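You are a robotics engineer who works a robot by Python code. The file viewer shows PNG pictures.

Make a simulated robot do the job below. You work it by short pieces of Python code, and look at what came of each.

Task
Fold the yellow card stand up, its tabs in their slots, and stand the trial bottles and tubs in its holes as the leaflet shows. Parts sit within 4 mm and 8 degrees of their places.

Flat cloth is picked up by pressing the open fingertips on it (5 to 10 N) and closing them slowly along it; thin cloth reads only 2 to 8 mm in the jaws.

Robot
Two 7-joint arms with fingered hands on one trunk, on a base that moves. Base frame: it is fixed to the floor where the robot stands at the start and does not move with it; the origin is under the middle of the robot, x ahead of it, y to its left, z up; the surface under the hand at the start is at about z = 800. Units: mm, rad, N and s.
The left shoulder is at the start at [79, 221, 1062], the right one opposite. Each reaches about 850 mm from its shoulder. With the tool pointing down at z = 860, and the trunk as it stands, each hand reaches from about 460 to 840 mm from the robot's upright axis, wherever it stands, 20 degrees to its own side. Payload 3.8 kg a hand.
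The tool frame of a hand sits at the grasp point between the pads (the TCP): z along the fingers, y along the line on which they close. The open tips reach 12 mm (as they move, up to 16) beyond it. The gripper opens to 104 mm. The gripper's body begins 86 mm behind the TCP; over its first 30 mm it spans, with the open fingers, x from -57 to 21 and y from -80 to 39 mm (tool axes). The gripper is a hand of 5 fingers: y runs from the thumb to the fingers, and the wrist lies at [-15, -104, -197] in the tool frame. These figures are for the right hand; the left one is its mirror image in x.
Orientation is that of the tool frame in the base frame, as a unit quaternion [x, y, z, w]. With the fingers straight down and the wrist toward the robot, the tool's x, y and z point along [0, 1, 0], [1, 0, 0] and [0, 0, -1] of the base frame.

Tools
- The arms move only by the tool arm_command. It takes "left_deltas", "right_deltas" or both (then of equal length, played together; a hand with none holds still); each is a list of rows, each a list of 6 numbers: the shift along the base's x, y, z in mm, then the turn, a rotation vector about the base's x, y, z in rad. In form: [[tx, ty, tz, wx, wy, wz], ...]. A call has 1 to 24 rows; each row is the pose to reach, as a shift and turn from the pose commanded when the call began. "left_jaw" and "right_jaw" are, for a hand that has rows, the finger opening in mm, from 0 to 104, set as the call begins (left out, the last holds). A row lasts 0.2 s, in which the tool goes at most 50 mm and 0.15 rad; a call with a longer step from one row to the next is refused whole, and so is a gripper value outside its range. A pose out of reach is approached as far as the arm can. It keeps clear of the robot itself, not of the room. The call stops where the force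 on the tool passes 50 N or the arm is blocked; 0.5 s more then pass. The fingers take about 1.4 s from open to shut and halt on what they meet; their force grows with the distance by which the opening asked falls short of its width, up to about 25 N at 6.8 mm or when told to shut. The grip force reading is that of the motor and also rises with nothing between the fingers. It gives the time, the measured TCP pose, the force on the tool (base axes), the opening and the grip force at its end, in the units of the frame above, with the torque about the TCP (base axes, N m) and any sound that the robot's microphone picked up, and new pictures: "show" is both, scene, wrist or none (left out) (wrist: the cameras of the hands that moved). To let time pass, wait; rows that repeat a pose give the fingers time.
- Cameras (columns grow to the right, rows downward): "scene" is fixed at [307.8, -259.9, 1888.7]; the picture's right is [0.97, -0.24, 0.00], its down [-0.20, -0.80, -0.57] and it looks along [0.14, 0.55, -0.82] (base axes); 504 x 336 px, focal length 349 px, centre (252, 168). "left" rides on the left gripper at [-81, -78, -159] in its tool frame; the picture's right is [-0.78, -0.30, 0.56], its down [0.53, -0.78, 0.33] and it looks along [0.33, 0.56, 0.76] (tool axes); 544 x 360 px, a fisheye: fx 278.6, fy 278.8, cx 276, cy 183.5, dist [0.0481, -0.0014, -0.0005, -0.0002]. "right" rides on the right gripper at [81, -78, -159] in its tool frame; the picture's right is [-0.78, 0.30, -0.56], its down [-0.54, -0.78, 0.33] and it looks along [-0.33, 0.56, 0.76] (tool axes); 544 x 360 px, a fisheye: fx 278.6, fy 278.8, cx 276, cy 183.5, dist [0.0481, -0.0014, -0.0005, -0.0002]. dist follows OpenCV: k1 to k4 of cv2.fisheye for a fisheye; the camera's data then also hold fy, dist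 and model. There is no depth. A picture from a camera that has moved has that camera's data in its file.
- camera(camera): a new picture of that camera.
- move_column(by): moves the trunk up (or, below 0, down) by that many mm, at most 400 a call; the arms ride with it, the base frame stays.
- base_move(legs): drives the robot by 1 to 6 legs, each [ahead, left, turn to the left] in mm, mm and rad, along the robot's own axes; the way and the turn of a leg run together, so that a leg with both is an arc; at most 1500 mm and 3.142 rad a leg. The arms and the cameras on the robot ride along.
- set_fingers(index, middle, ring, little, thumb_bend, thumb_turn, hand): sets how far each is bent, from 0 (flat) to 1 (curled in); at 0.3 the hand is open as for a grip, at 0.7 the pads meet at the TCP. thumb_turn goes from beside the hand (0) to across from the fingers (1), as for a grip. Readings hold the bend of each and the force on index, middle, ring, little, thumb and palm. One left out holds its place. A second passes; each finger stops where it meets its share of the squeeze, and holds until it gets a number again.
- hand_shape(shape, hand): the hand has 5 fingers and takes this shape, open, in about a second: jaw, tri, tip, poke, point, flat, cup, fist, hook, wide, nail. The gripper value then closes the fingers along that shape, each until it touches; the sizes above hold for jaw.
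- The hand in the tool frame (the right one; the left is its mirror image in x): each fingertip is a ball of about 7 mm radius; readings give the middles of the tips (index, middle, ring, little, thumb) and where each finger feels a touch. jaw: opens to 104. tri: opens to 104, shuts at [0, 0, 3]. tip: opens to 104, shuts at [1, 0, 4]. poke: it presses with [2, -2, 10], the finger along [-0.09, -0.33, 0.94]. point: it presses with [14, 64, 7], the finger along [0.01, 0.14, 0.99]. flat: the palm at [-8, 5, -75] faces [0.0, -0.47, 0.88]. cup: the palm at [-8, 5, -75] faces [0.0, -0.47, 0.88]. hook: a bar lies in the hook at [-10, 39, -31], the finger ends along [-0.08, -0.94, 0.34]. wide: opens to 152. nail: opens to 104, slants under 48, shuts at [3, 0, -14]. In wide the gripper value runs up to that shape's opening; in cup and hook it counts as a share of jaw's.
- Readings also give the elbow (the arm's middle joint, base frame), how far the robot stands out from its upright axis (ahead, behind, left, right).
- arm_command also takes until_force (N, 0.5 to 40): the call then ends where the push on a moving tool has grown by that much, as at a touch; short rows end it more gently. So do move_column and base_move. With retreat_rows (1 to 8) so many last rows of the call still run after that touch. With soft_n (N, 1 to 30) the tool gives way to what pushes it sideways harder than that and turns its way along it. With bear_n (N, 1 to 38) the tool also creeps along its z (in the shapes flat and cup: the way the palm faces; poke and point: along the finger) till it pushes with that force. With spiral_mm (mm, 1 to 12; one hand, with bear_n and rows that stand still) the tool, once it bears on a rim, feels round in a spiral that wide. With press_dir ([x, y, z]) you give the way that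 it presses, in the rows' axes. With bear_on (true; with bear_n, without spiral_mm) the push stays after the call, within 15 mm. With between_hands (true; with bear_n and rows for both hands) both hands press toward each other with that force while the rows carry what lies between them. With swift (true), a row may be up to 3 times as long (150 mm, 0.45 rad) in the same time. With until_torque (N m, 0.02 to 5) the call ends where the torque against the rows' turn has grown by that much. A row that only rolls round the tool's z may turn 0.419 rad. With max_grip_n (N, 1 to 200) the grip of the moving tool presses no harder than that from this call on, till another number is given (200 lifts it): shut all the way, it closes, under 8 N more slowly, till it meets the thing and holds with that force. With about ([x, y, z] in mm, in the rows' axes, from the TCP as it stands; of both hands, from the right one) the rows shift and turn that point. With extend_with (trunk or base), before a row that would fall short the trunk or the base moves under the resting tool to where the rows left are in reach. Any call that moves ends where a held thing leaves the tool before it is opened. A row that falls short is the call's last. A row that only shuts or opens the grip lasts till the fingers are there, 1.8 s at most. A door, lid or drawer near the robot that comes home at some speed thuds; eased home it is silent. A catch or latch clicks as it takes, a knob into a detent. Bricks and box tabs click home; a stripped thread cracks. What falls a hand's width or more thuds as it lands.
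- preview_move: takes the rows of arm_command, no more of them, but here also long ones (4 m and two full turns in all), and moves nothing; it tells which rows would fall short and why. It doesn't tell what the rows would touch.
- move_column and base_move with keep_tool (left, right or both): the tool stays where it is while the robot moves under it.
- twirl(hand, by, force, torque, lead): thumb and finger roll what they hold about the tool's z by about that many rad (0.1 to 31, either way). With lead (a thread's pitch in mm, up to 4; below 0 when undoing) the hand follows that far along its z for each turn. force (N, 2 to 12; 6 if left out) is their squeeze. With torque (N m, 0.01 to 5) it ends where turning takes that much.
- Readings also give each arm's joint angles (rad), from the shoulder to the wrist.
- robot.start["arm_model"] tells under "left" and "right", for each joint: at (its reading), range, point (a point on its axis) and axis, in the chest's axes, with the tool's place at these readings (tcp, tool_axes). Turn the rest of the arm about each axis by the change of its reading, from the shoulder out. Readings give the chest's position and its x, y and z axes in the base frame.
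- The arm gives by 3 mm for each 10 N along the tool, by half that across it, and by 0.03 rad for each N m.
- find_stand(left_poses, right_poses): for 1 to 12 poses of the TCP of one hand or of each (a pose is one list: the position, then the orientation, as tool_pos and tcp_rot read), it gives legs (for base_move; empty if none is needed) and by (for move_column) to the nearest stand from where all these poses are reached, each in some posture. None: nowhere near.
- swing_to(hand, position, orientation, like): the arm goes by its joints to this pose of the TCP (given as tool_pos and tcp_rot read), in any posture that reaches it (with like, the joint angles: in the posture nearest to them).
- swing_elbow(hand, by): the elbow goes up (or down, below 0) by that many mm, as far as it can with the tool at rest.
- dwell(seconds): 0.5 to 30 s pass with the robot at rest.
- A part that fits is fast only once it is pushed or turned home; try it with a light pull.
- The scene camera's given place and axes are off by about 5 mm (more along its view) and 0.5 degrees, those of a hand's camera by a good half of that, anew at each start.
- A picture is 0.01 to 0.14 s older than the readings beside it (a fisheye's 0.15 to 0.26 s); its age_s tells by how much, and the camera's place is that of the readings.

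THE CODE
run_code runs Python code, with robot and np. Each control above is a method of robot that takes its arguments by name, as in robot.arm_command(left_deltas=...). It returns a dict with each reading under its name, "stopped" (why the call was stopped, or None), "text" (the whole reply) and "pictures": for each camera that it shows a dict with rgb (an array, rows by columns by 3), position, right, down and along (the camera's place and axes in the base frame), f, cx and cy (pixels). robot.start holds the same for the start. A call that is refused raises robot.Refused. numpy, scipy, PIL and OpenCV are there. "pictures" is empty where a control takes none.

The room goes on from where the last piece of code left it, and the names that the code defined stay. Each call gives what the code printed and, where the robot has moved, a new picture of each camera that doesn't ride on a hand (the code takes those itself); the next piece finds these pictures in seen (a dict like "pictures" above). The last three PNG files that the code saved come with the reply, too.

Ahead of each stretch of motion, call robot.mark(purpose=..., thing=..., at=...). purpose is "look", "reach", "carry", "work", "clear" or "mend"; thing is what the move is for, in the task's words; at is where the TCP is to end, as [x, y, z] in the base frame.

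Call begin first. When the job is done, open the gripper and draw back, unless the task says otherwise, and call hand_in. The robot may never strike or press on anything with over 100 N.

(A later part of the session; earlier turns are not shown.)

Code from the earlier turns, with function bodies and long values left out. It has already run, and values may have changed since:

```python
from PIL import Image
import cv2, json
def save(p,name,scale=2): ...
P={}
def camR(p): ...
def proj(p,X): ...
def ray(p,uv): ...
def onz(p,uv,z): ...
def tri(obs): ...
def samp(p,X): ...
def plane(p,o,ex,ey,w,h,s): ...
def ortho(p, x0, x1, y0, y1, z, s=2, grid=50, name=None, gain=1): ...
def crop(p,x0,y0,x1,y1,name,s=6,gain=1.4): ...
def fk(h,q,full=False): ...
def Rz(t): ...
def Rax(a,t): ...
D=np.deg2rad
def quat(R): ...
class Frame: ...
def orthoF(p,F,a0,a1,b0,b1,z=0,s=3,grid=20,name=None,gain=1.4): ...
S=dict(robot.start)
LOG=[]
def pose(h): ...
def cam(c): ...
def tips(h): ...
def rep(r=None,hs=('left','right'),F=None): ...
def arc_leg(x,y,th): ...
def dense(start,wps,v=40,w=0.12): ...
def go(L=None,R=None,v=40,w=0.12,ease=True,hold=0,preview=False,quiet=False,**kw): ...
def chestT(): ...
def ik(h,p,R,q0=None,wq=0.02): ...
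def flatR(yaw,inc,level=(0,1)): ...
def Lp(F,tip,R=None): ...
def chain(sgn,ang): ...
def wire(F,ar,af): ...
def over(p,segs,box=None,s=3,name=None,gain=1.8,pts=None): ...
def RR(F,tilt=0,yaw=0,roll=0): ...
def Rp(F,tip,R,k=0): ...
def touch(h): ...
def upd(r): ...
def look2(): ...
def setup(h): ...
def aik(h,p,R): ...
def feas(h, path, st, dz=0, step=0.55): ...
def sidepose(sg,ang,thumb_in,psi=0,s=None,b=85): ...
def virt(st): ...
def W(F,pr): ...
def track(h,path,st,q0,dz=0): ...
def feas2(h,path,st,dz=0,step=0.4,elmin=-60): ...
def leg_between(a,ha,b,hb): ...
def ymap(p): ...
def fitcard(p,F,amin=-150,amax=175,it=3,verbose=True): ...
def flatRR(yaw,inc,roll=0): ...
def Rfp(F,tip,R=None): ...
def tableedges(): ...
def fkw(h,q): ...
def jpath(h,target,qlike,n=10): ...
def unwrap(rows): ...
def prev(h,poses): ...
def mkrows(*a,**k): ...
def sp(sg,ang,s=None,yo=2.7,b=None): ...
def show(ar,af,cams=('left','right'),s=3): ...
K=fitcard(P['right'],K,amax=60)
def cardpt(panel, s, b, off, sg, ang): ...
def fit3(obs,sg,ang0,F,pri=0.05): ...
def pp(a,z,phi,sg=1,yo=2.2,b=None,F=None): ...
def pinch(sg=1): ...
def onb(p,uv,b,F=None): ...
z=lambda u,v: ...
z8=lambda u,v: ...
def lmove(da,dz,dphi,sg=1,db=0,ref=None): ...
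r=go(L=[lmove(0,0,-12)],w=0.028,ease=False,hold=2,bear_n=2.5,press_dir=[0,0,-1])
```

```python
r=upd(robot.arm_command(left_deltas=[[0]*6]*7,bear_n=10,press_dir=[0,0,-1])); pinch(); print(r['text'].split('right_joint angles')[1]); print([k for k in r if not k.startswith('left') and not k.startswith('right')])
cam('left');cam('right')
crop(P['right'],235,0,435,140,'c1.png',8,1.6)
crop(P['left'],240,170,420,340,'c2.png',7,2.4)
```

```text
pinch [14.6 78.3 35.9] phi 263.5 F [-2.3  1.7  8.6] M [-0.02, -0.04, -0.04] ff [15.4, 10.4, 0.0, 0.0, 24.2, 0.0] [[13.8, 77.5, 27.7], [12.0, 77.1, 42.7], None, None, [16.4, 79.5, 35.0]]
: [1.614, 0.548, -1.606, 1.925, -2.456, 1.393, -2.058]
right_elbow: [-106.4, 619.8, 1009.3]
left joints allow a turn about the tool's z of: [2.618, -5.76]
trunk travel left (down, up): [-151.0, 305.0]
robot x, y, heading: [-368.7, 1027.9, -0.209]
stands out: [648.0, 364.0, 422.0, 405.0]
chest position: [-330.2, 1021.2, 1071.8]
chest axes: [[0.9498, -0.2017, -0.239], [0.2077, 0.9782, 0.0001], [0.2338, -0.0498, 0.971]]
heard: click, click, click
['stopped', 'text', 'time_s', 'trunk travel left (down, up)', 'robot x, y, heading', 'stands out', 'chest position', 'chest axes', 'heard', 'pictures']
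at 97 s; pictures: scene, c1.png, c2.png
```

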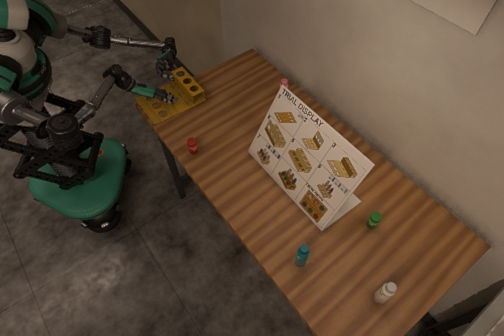

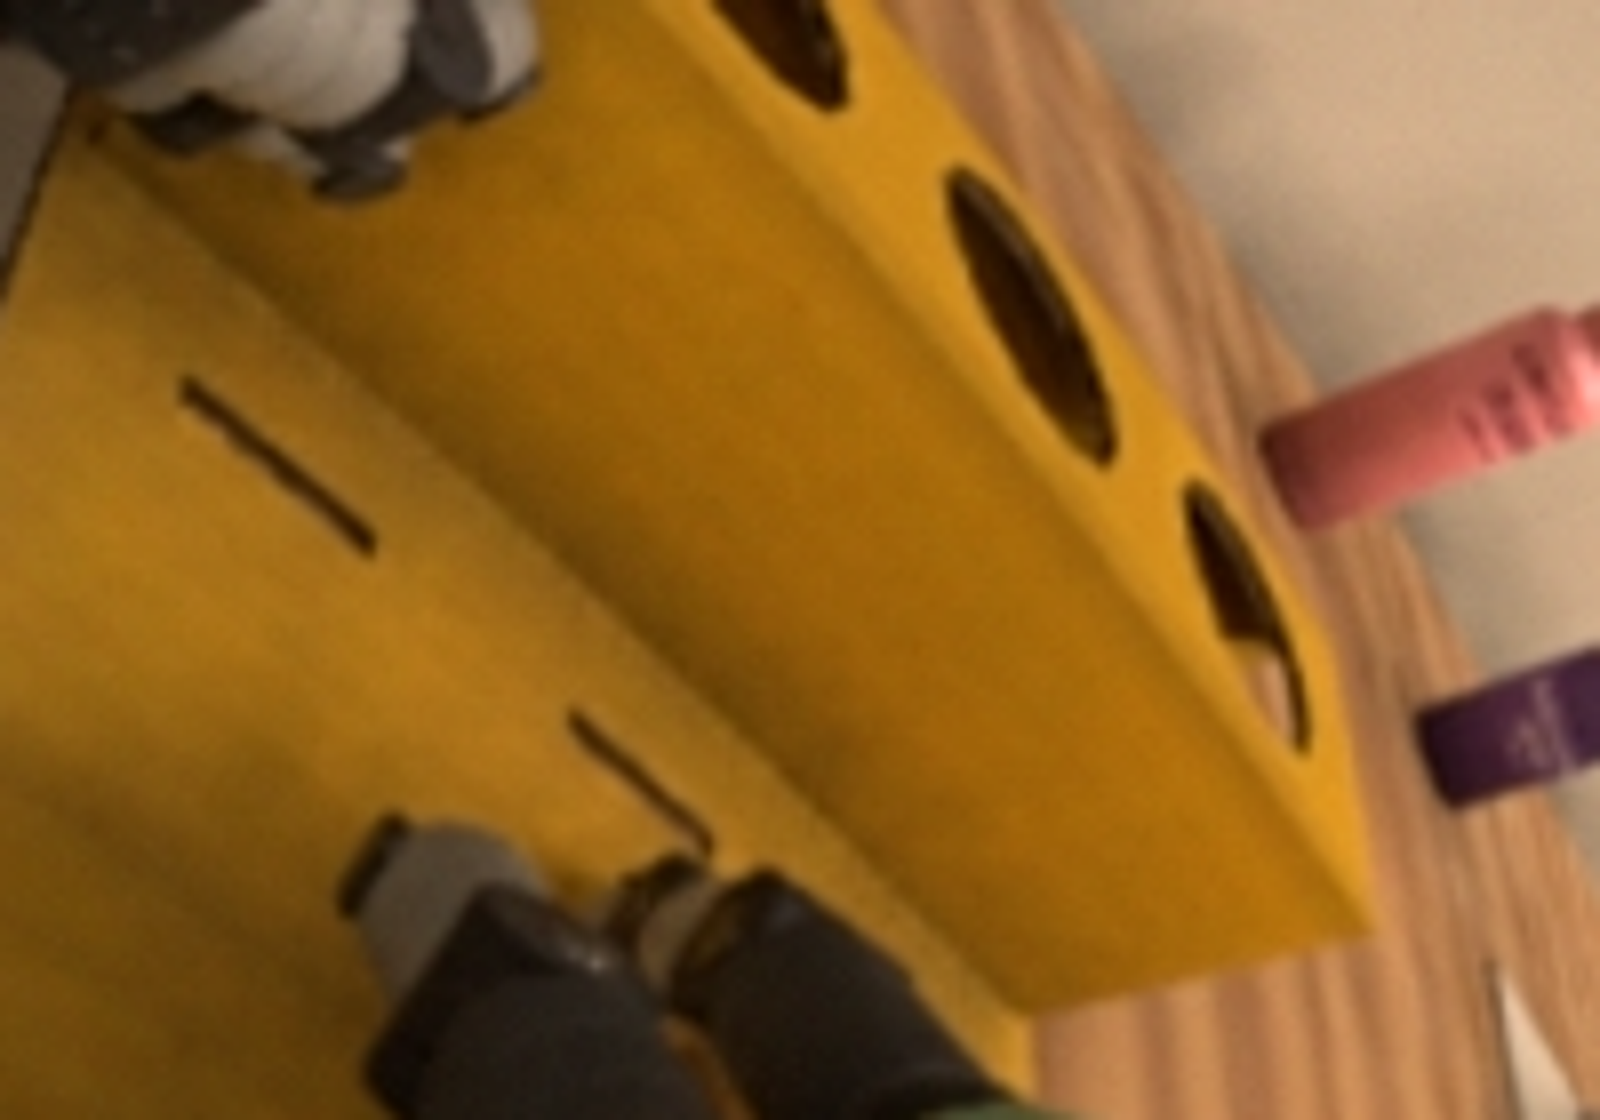

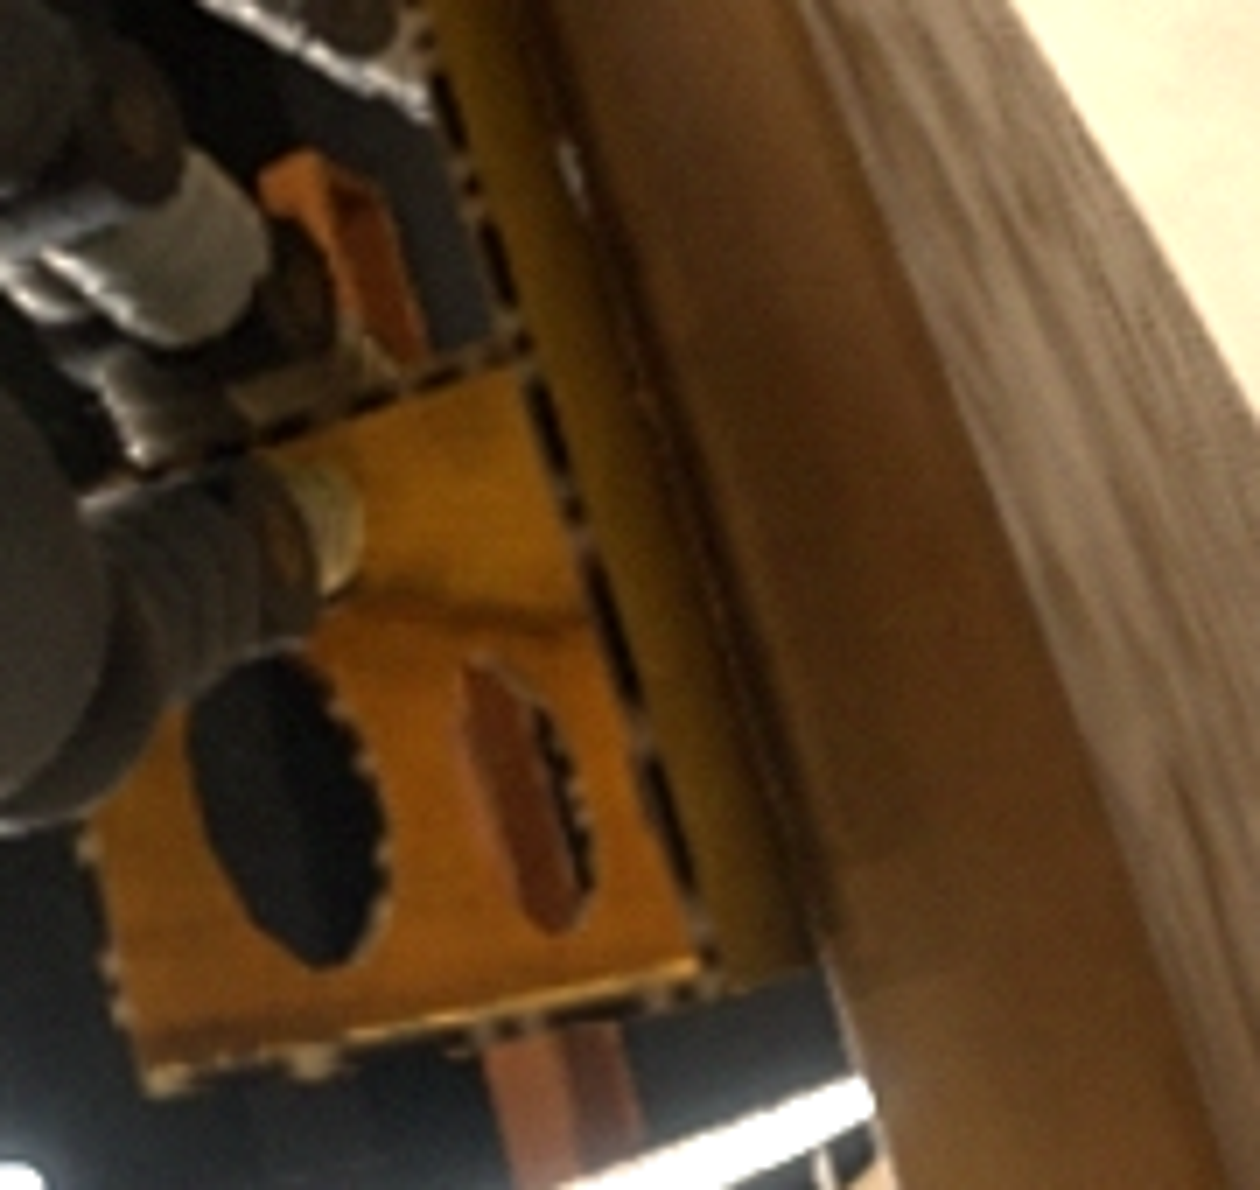

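```python
r=go(L=[lmove(0,4,0)],v=1.5,ease=False,hold=2); pinch(); print(r.get('heard'))
cam('left'); crop(P['left'],240,170,420,340,'c1.png',7,2.4)
robot.mark(purpose='clear',thing='yellow card stand',at=lmove(0,-2,0,db=50)[0].tolist())
r=go(L=[lmove(0,-2,0)],hold=2,left_jaw=24,quiet=True); print(r.get('heard'),S['left_width'])
cam('left');cam('right')
crop(P['left'],240,170,420,340,'c2.png',7,2.4)
over(P['right'],wire(K,[90,90,90],[0,0,0]),name='right.png',gain=1.6)
```

```text
t 98.6 stopped: None | ["left joints allow a turn about the tool's z of: [2.618, -5.76]"]
left pos [12.5 81.4 36.5] y [-0.99, 0.0, 0.11] z [0.0, -1.0, 0.0] F [-2.5  0.8  3.6] w 0.0 ff [14.6, 11.6, 0.0, 0.0, 24.1, 0.0] q [0.92, 0.52, -0.53, 1.04, -0.79, 1.46, 0.04]
pinch [14.7 78.4 36.3] phi 263.5 F [-2.5  0.8  3.6] M [-0.01, -0.04, -0.04] ff [14.6, 11.6, 0.0, 0.0, 24.1, 0.0] [[13.4, 77.7, 29.0], [12.4, 77.6, 45.1], None, None, [16.1, 80.2, 35.2]]
None
None 21.9
at 100 s; pictures: scene, c1.png, c2.png, right.png
```

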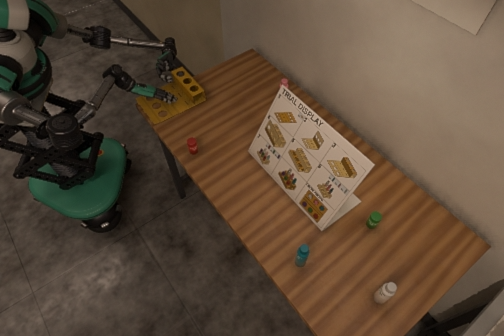

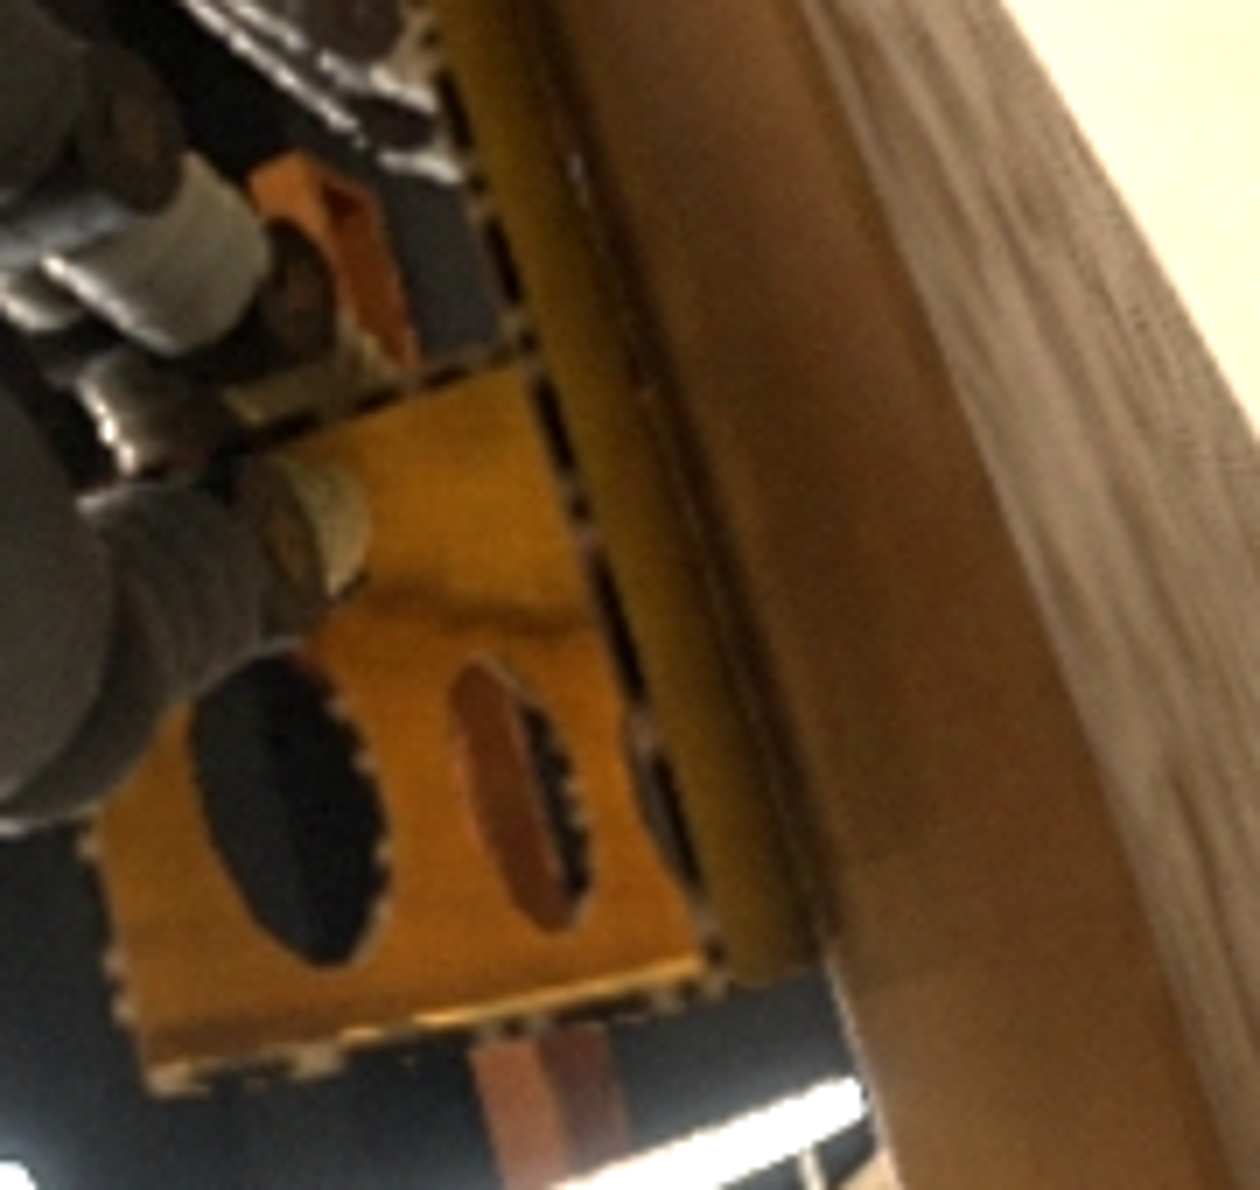

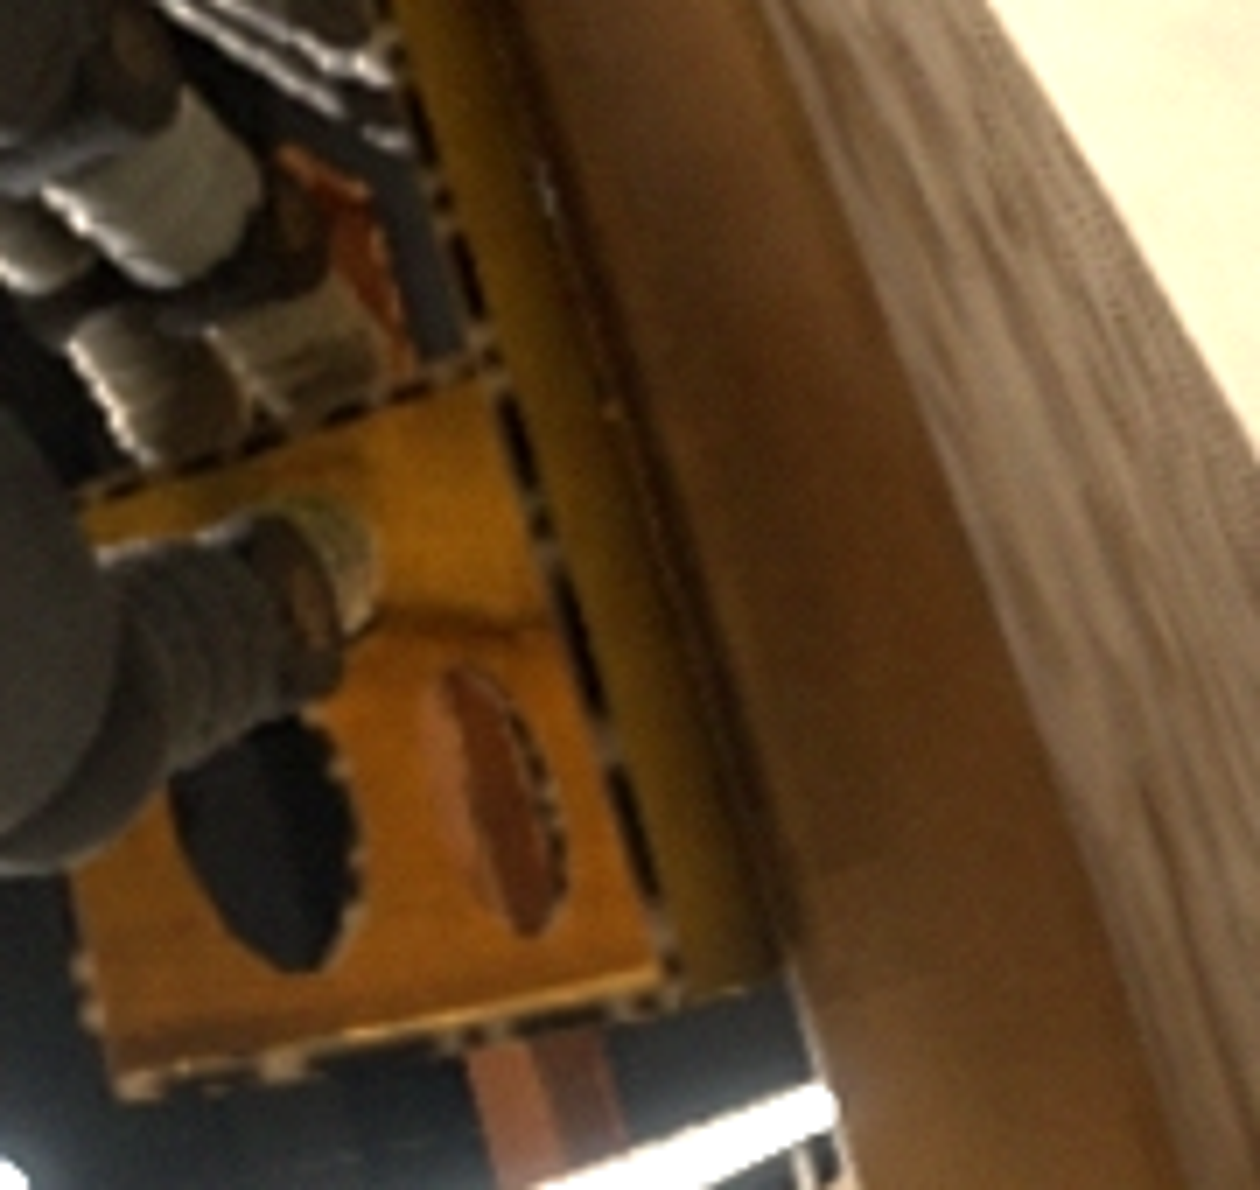

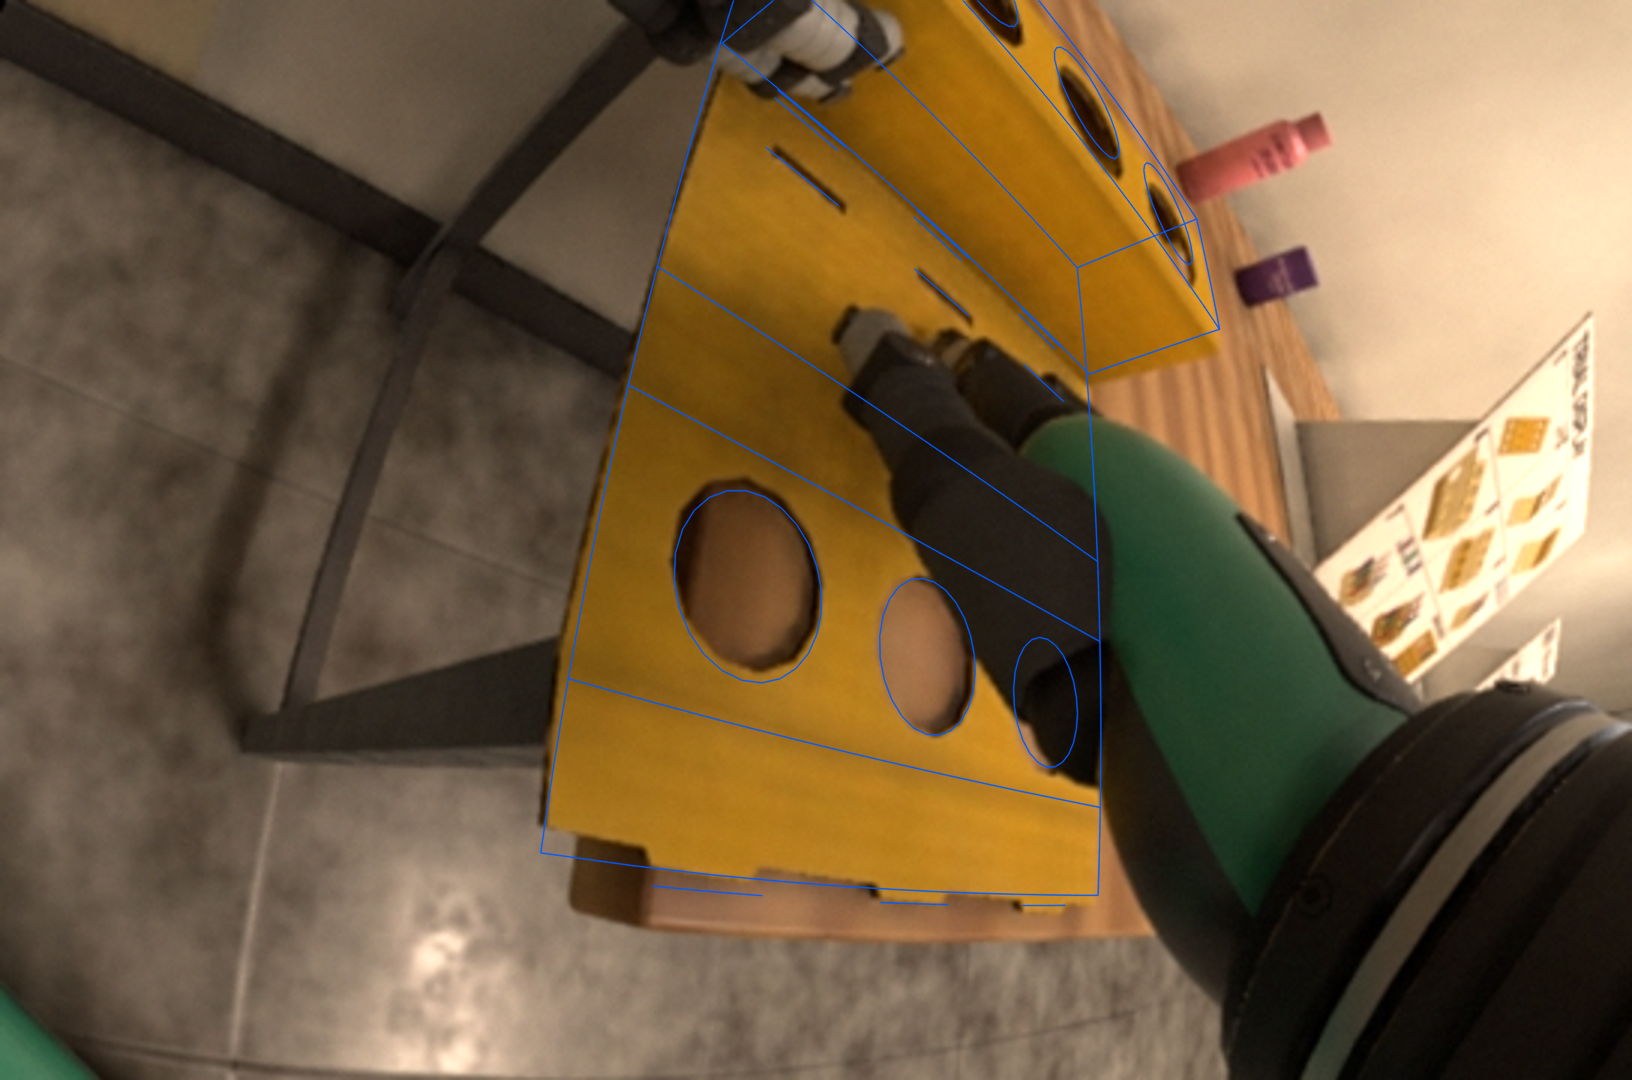

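```python
pL=P['left']
im=plane(pL,K.w([-15,93,70]),K.R@[1,0,0],[0,0,-1],105,80,12)
im=np.clip(im*2.4,0,255).astype(np.uint8)
for a in range(-10,90,10):
    for zz in range(-10,70,10): cv2.drawMarker(im,(int((a+15)*12),int((70-zz)*12)),(0,255,255),cv2.MARKER_CROSS,6,1)
    cv2.putText(im,str(a),(int((a+15)*12)-8,14),0,0.5,(0,255,255),1)
for zz in range(-10,70,10): cv2.putText(im,str(zz),(2,int((70-zz)*12)+4),0,0.5,(0,255,255),1)
Image.fromarray(im).save('o1.png')
```

```text
at 100 s; pictures: o1.png
```

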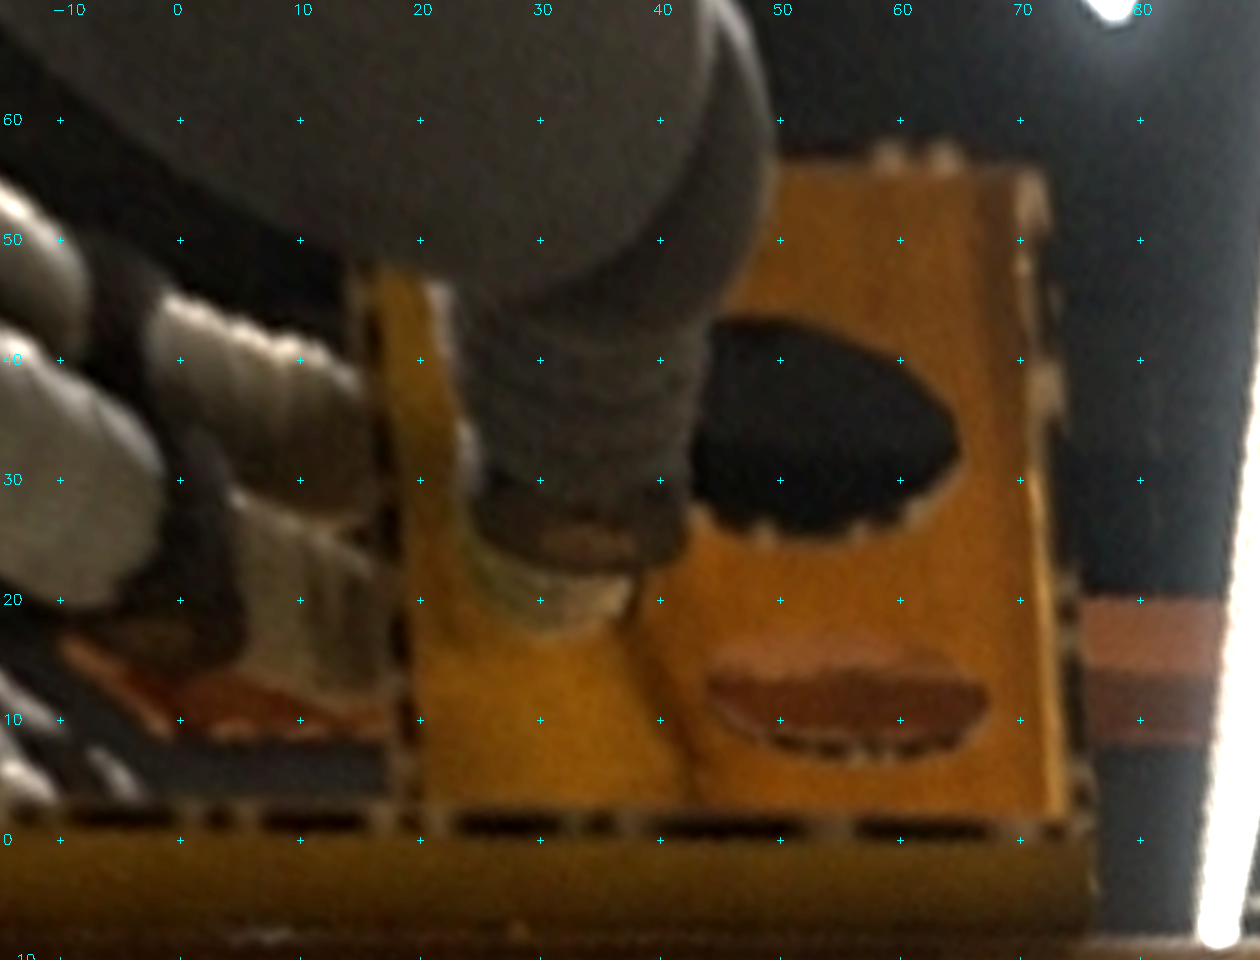

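```python
def profile(p,a0=-15,a1=90,z0=-10,z1=70,s=6,b=93,gain=2.4,F=None):
    F=F or K
    im=plane(p,F.w([a0,b,z1]),F.R@[1,0,0],[0,0,-1],a1-a0,z1-z0,s); im=np.clip(im*float(gain),0,255).astype(np.uint8)
    for a in range(int(np.ceil(a0/10)*10),int(a1),10):
        for zz in range(int(np.ceil(z0/10)*10),int(z1),10): cv2.drawMarker(im,(int((a-a0)*s),int((z1-zz)*s)),(0,255,255),cv2.MARKER_CROSS,4,1)
        cv2.putText(im,str(a),(int((a-a0)*s)-8,14),0,0.4,(0,255,255),1)
    for zz in range(int(np.ceil(z0/10)*10),int(z1),10): cv2.putText(im,str(zz),(2,int((z1-zz)*s)+4),0,0.4,(0,255,255),1)
    return im
pl=[p for c,p,s in LOG if c=='left'][-6:]
ims=[profile(p,s=5) for p in pl]
Image.fromarray(np.vstack([np.hstack(ims[:3]),np.hstack(ims[3:])])).save('o1.png')
```

```text
at 100 s; pictures: o1.png
```

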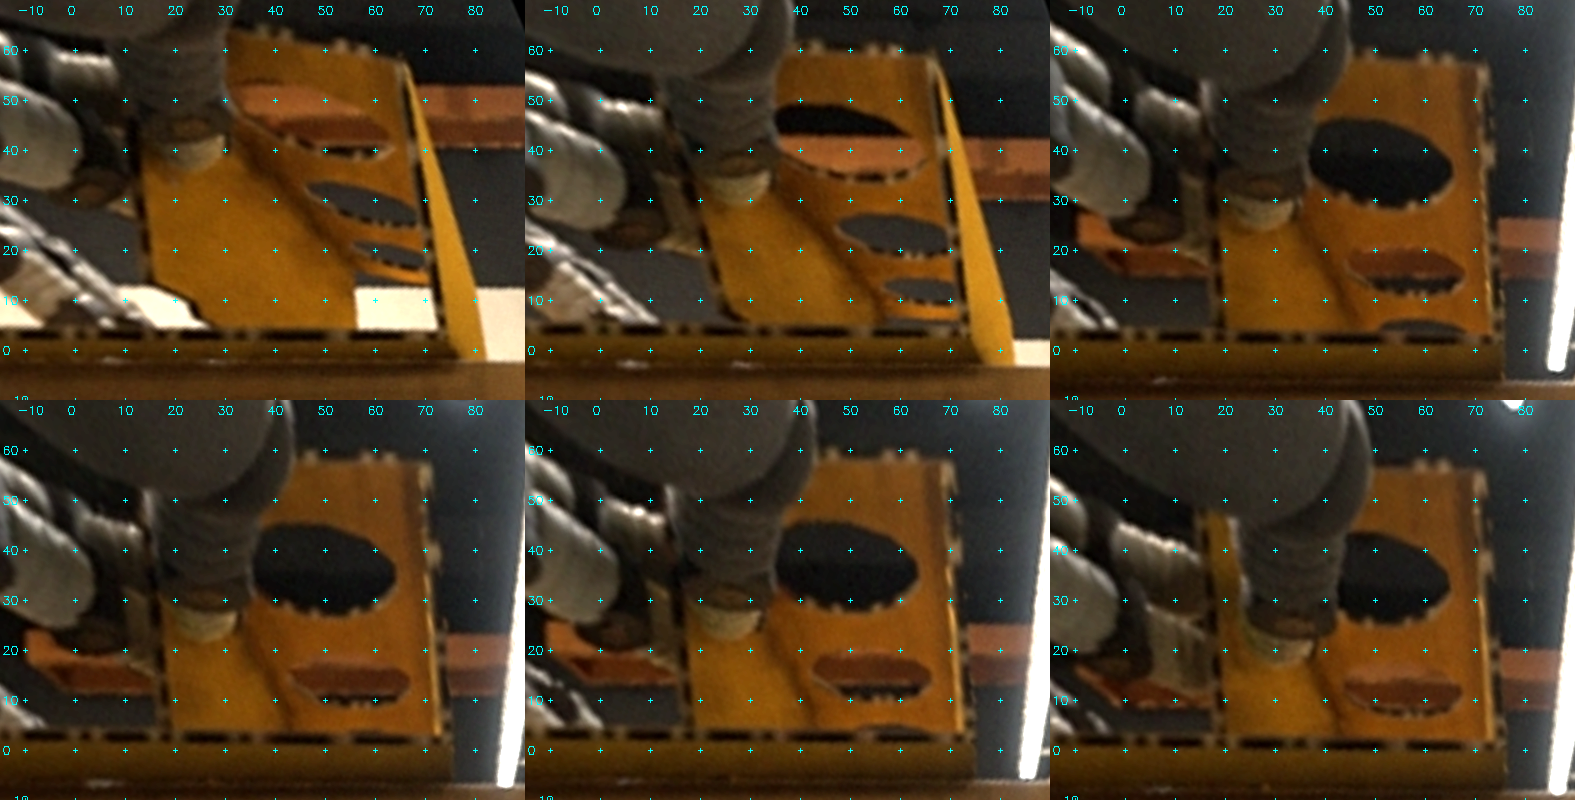

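```python
robot.mark(purpose='work',thing='yellow card stand',at=lmove(19,0,0)[0].tolist())
ref=pose('left')
r=go(L=[lmove(19,1,0)],v=3,ease=False,hold=2,until_force=6); pinch(); print(r.get('heard')); rep(None,('right',))
cam('left'); cam('right'); Image.fromarray(profile(P['left'],s=10)).save('o1.png')
over(P['right'],wire(K,[90,90,90],[0,0,0]),name='right.png',gain=1.6)
```

```text
t 102.7 stopped: None | ["left joints allow a turn about the tool's z of: [2.618, -5.934]"]
left pos [32.7 80.7 34.1] y [-0.99, -0.0, 0.12] z [0.0, -1.0, -0.0] F [-0.6 -0.3  1.6] w 25.6 ff [0.0, 1.4, 0.0, 0.0, 0.0, 0.0] q [1.0, 0.48, -0.54, 0.89, -0.79, 1.52, 0.0]
pinch [34.9 77.7 33.8] phi 263.3 F [-0.6 -0.3  1.6] M [0.03, 0.01, 0.0] ff [0.0, 1.4, 0.0, 0.0, 0.0, 0.0] [None, [19.7, 77.0, 42.1], None, None, None]
None
right pos [-135.8   20.4  -13.3] y [0.95, -0.31, 0.01] z [-0.06, -0.22, -0.97] F [ 0.1 -0.2 11. ] w 0.0 ff [3.7, 7.0, 0.1, 0.0, 0.0, 0.0] q [1.62, 0.55, -1.61, 1.93, -2.46, 1.39, -2.06]
at 103 s; pictures: scene, o1.png, right.png
```

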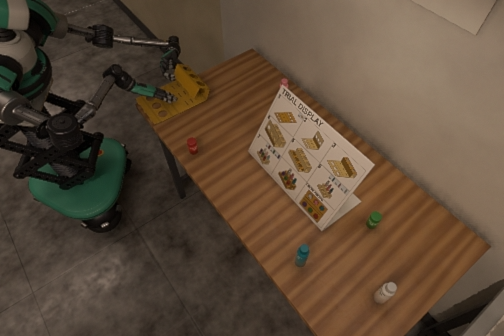

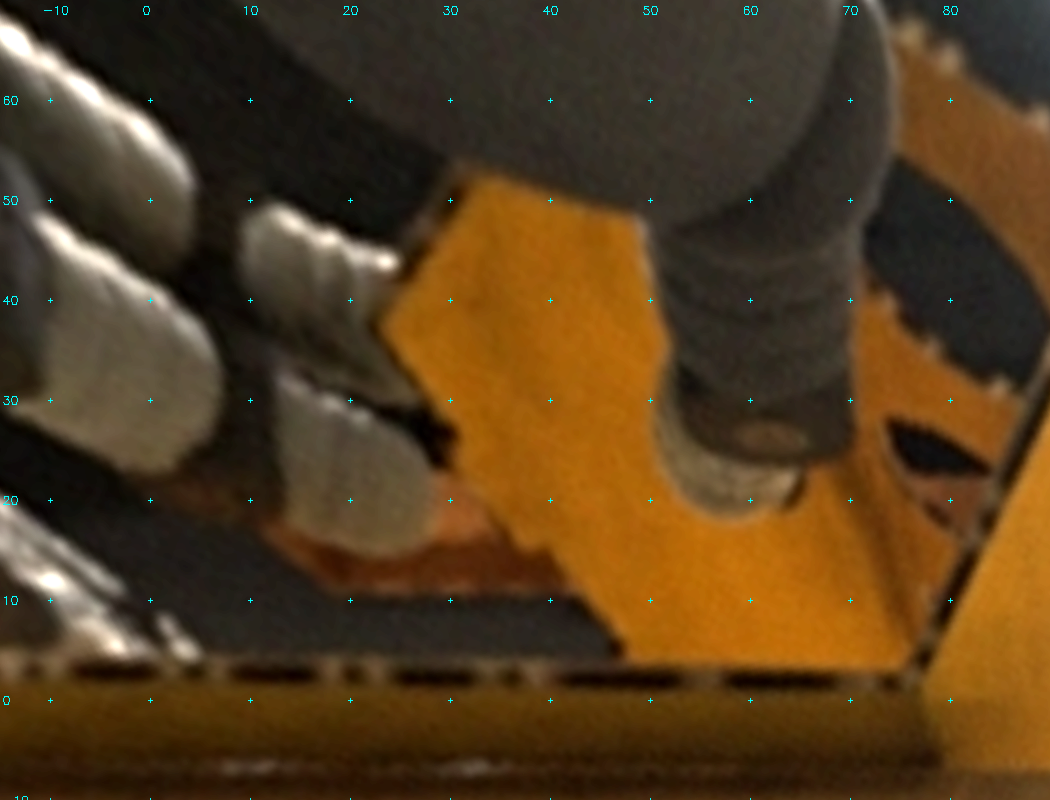

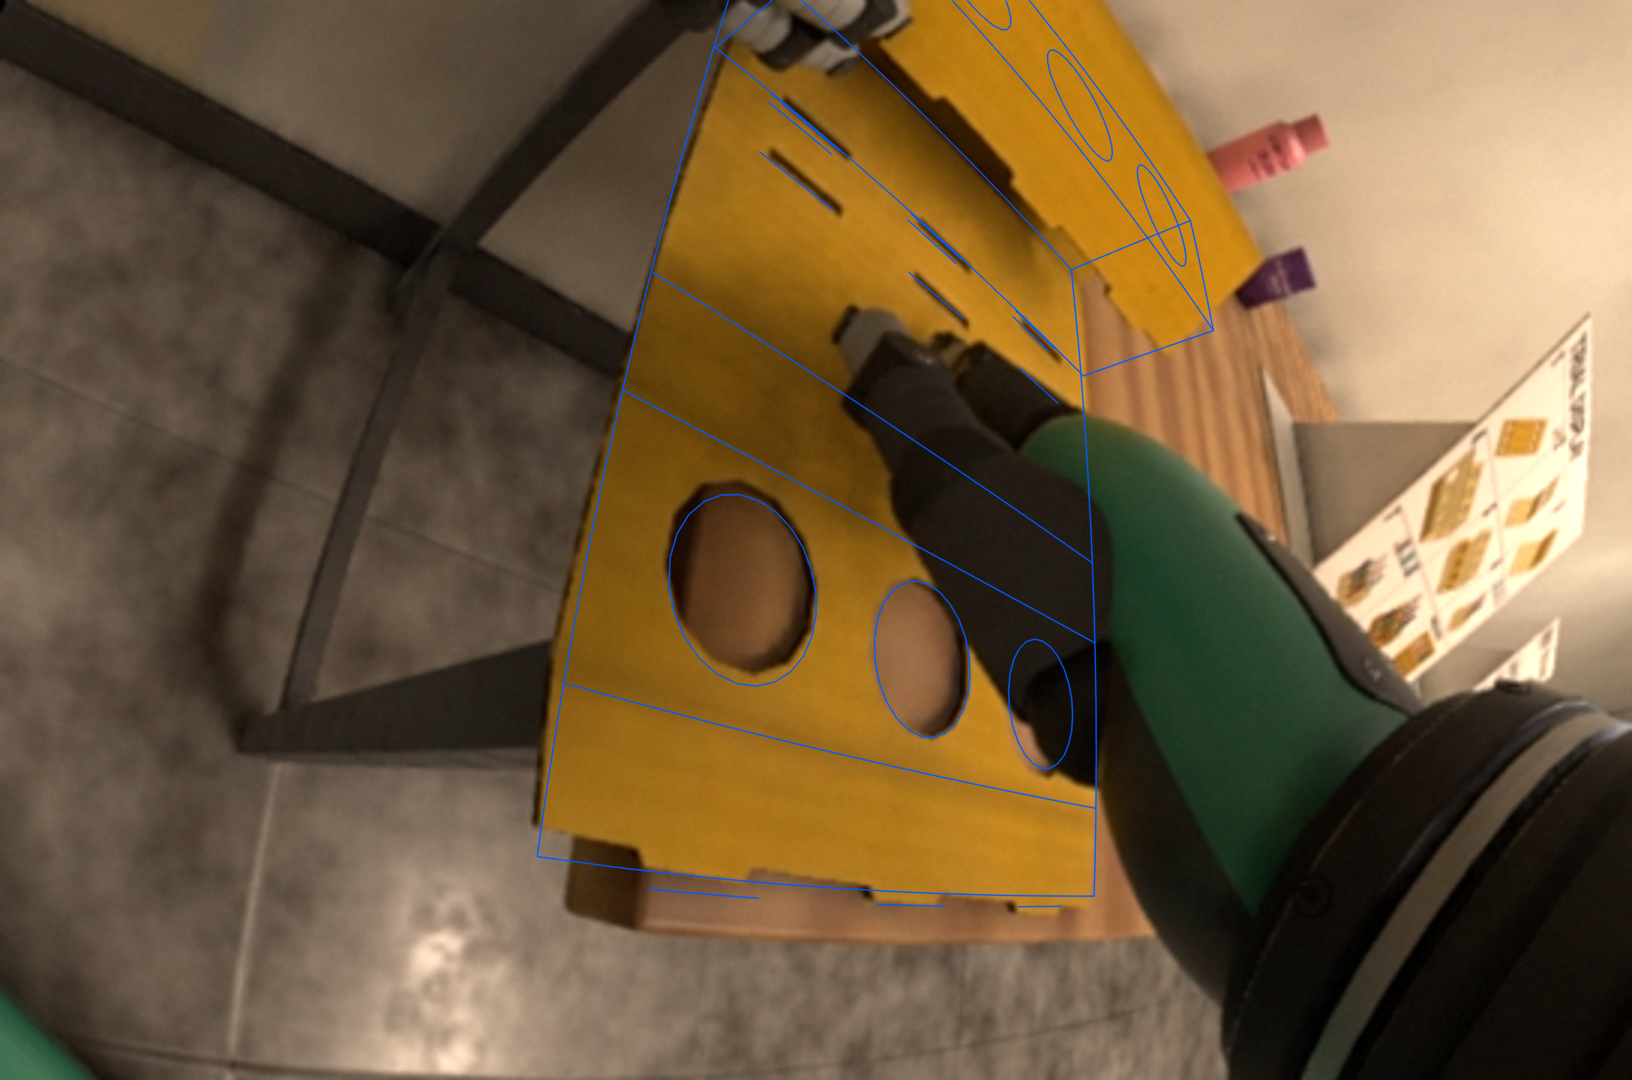

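```python
robot.mark(purpose='mend',thing='yellow card stand',at=pp(25,75,220,b=125)[0].tolist())
r=go(L=[lmove(-3,4,-3,db=22),pp(25,75,220,b=125)],v=15,w=0.13,left_jaw=32,hold=1); pinch(); print(r.get('heard'))
cam('left'); cam('right'); Image.fromarray(profile(P['left'],a0=-30,a1=120,z0=-10,z1=120,s=8)).save('o1.png')
over(P['right'],wire(K,[70,62,75],[0,0,0]),name='right.png',gain=1.6)
over(P['left'],wire(K,[70,62,75],[0,0,0]),name='left.png',gain=1.6)
```

```text
t 104.7 stopped: None | ["left joints allow a turn about the tool's z of: [3.491, -4.712]"]
left pos [ 24.6 128.8  75.3] y [-0.64, -0.0, 0.77] z [0.0, -1.0, -0.0] F [ 0.4 -0.7  0.5] w 31.2 ff [0.0, 0.0, 0.1, 0.1, 0.0, 0.1] q [0.73, 0.56, -0.4, 1.16, -0.39, 1.37, 0.57]
pinch [ 26.  125.8  73.6] phi 219.9 F [ 0.4 -0.7  0.5] M [-0.02, -0.0, -0.01] ff [0.0, 0.0, 0.1, 0.1, 0.0, 0.1] []
None
at 105 s; pictures: scene, o1.png, right.png, left.png
```

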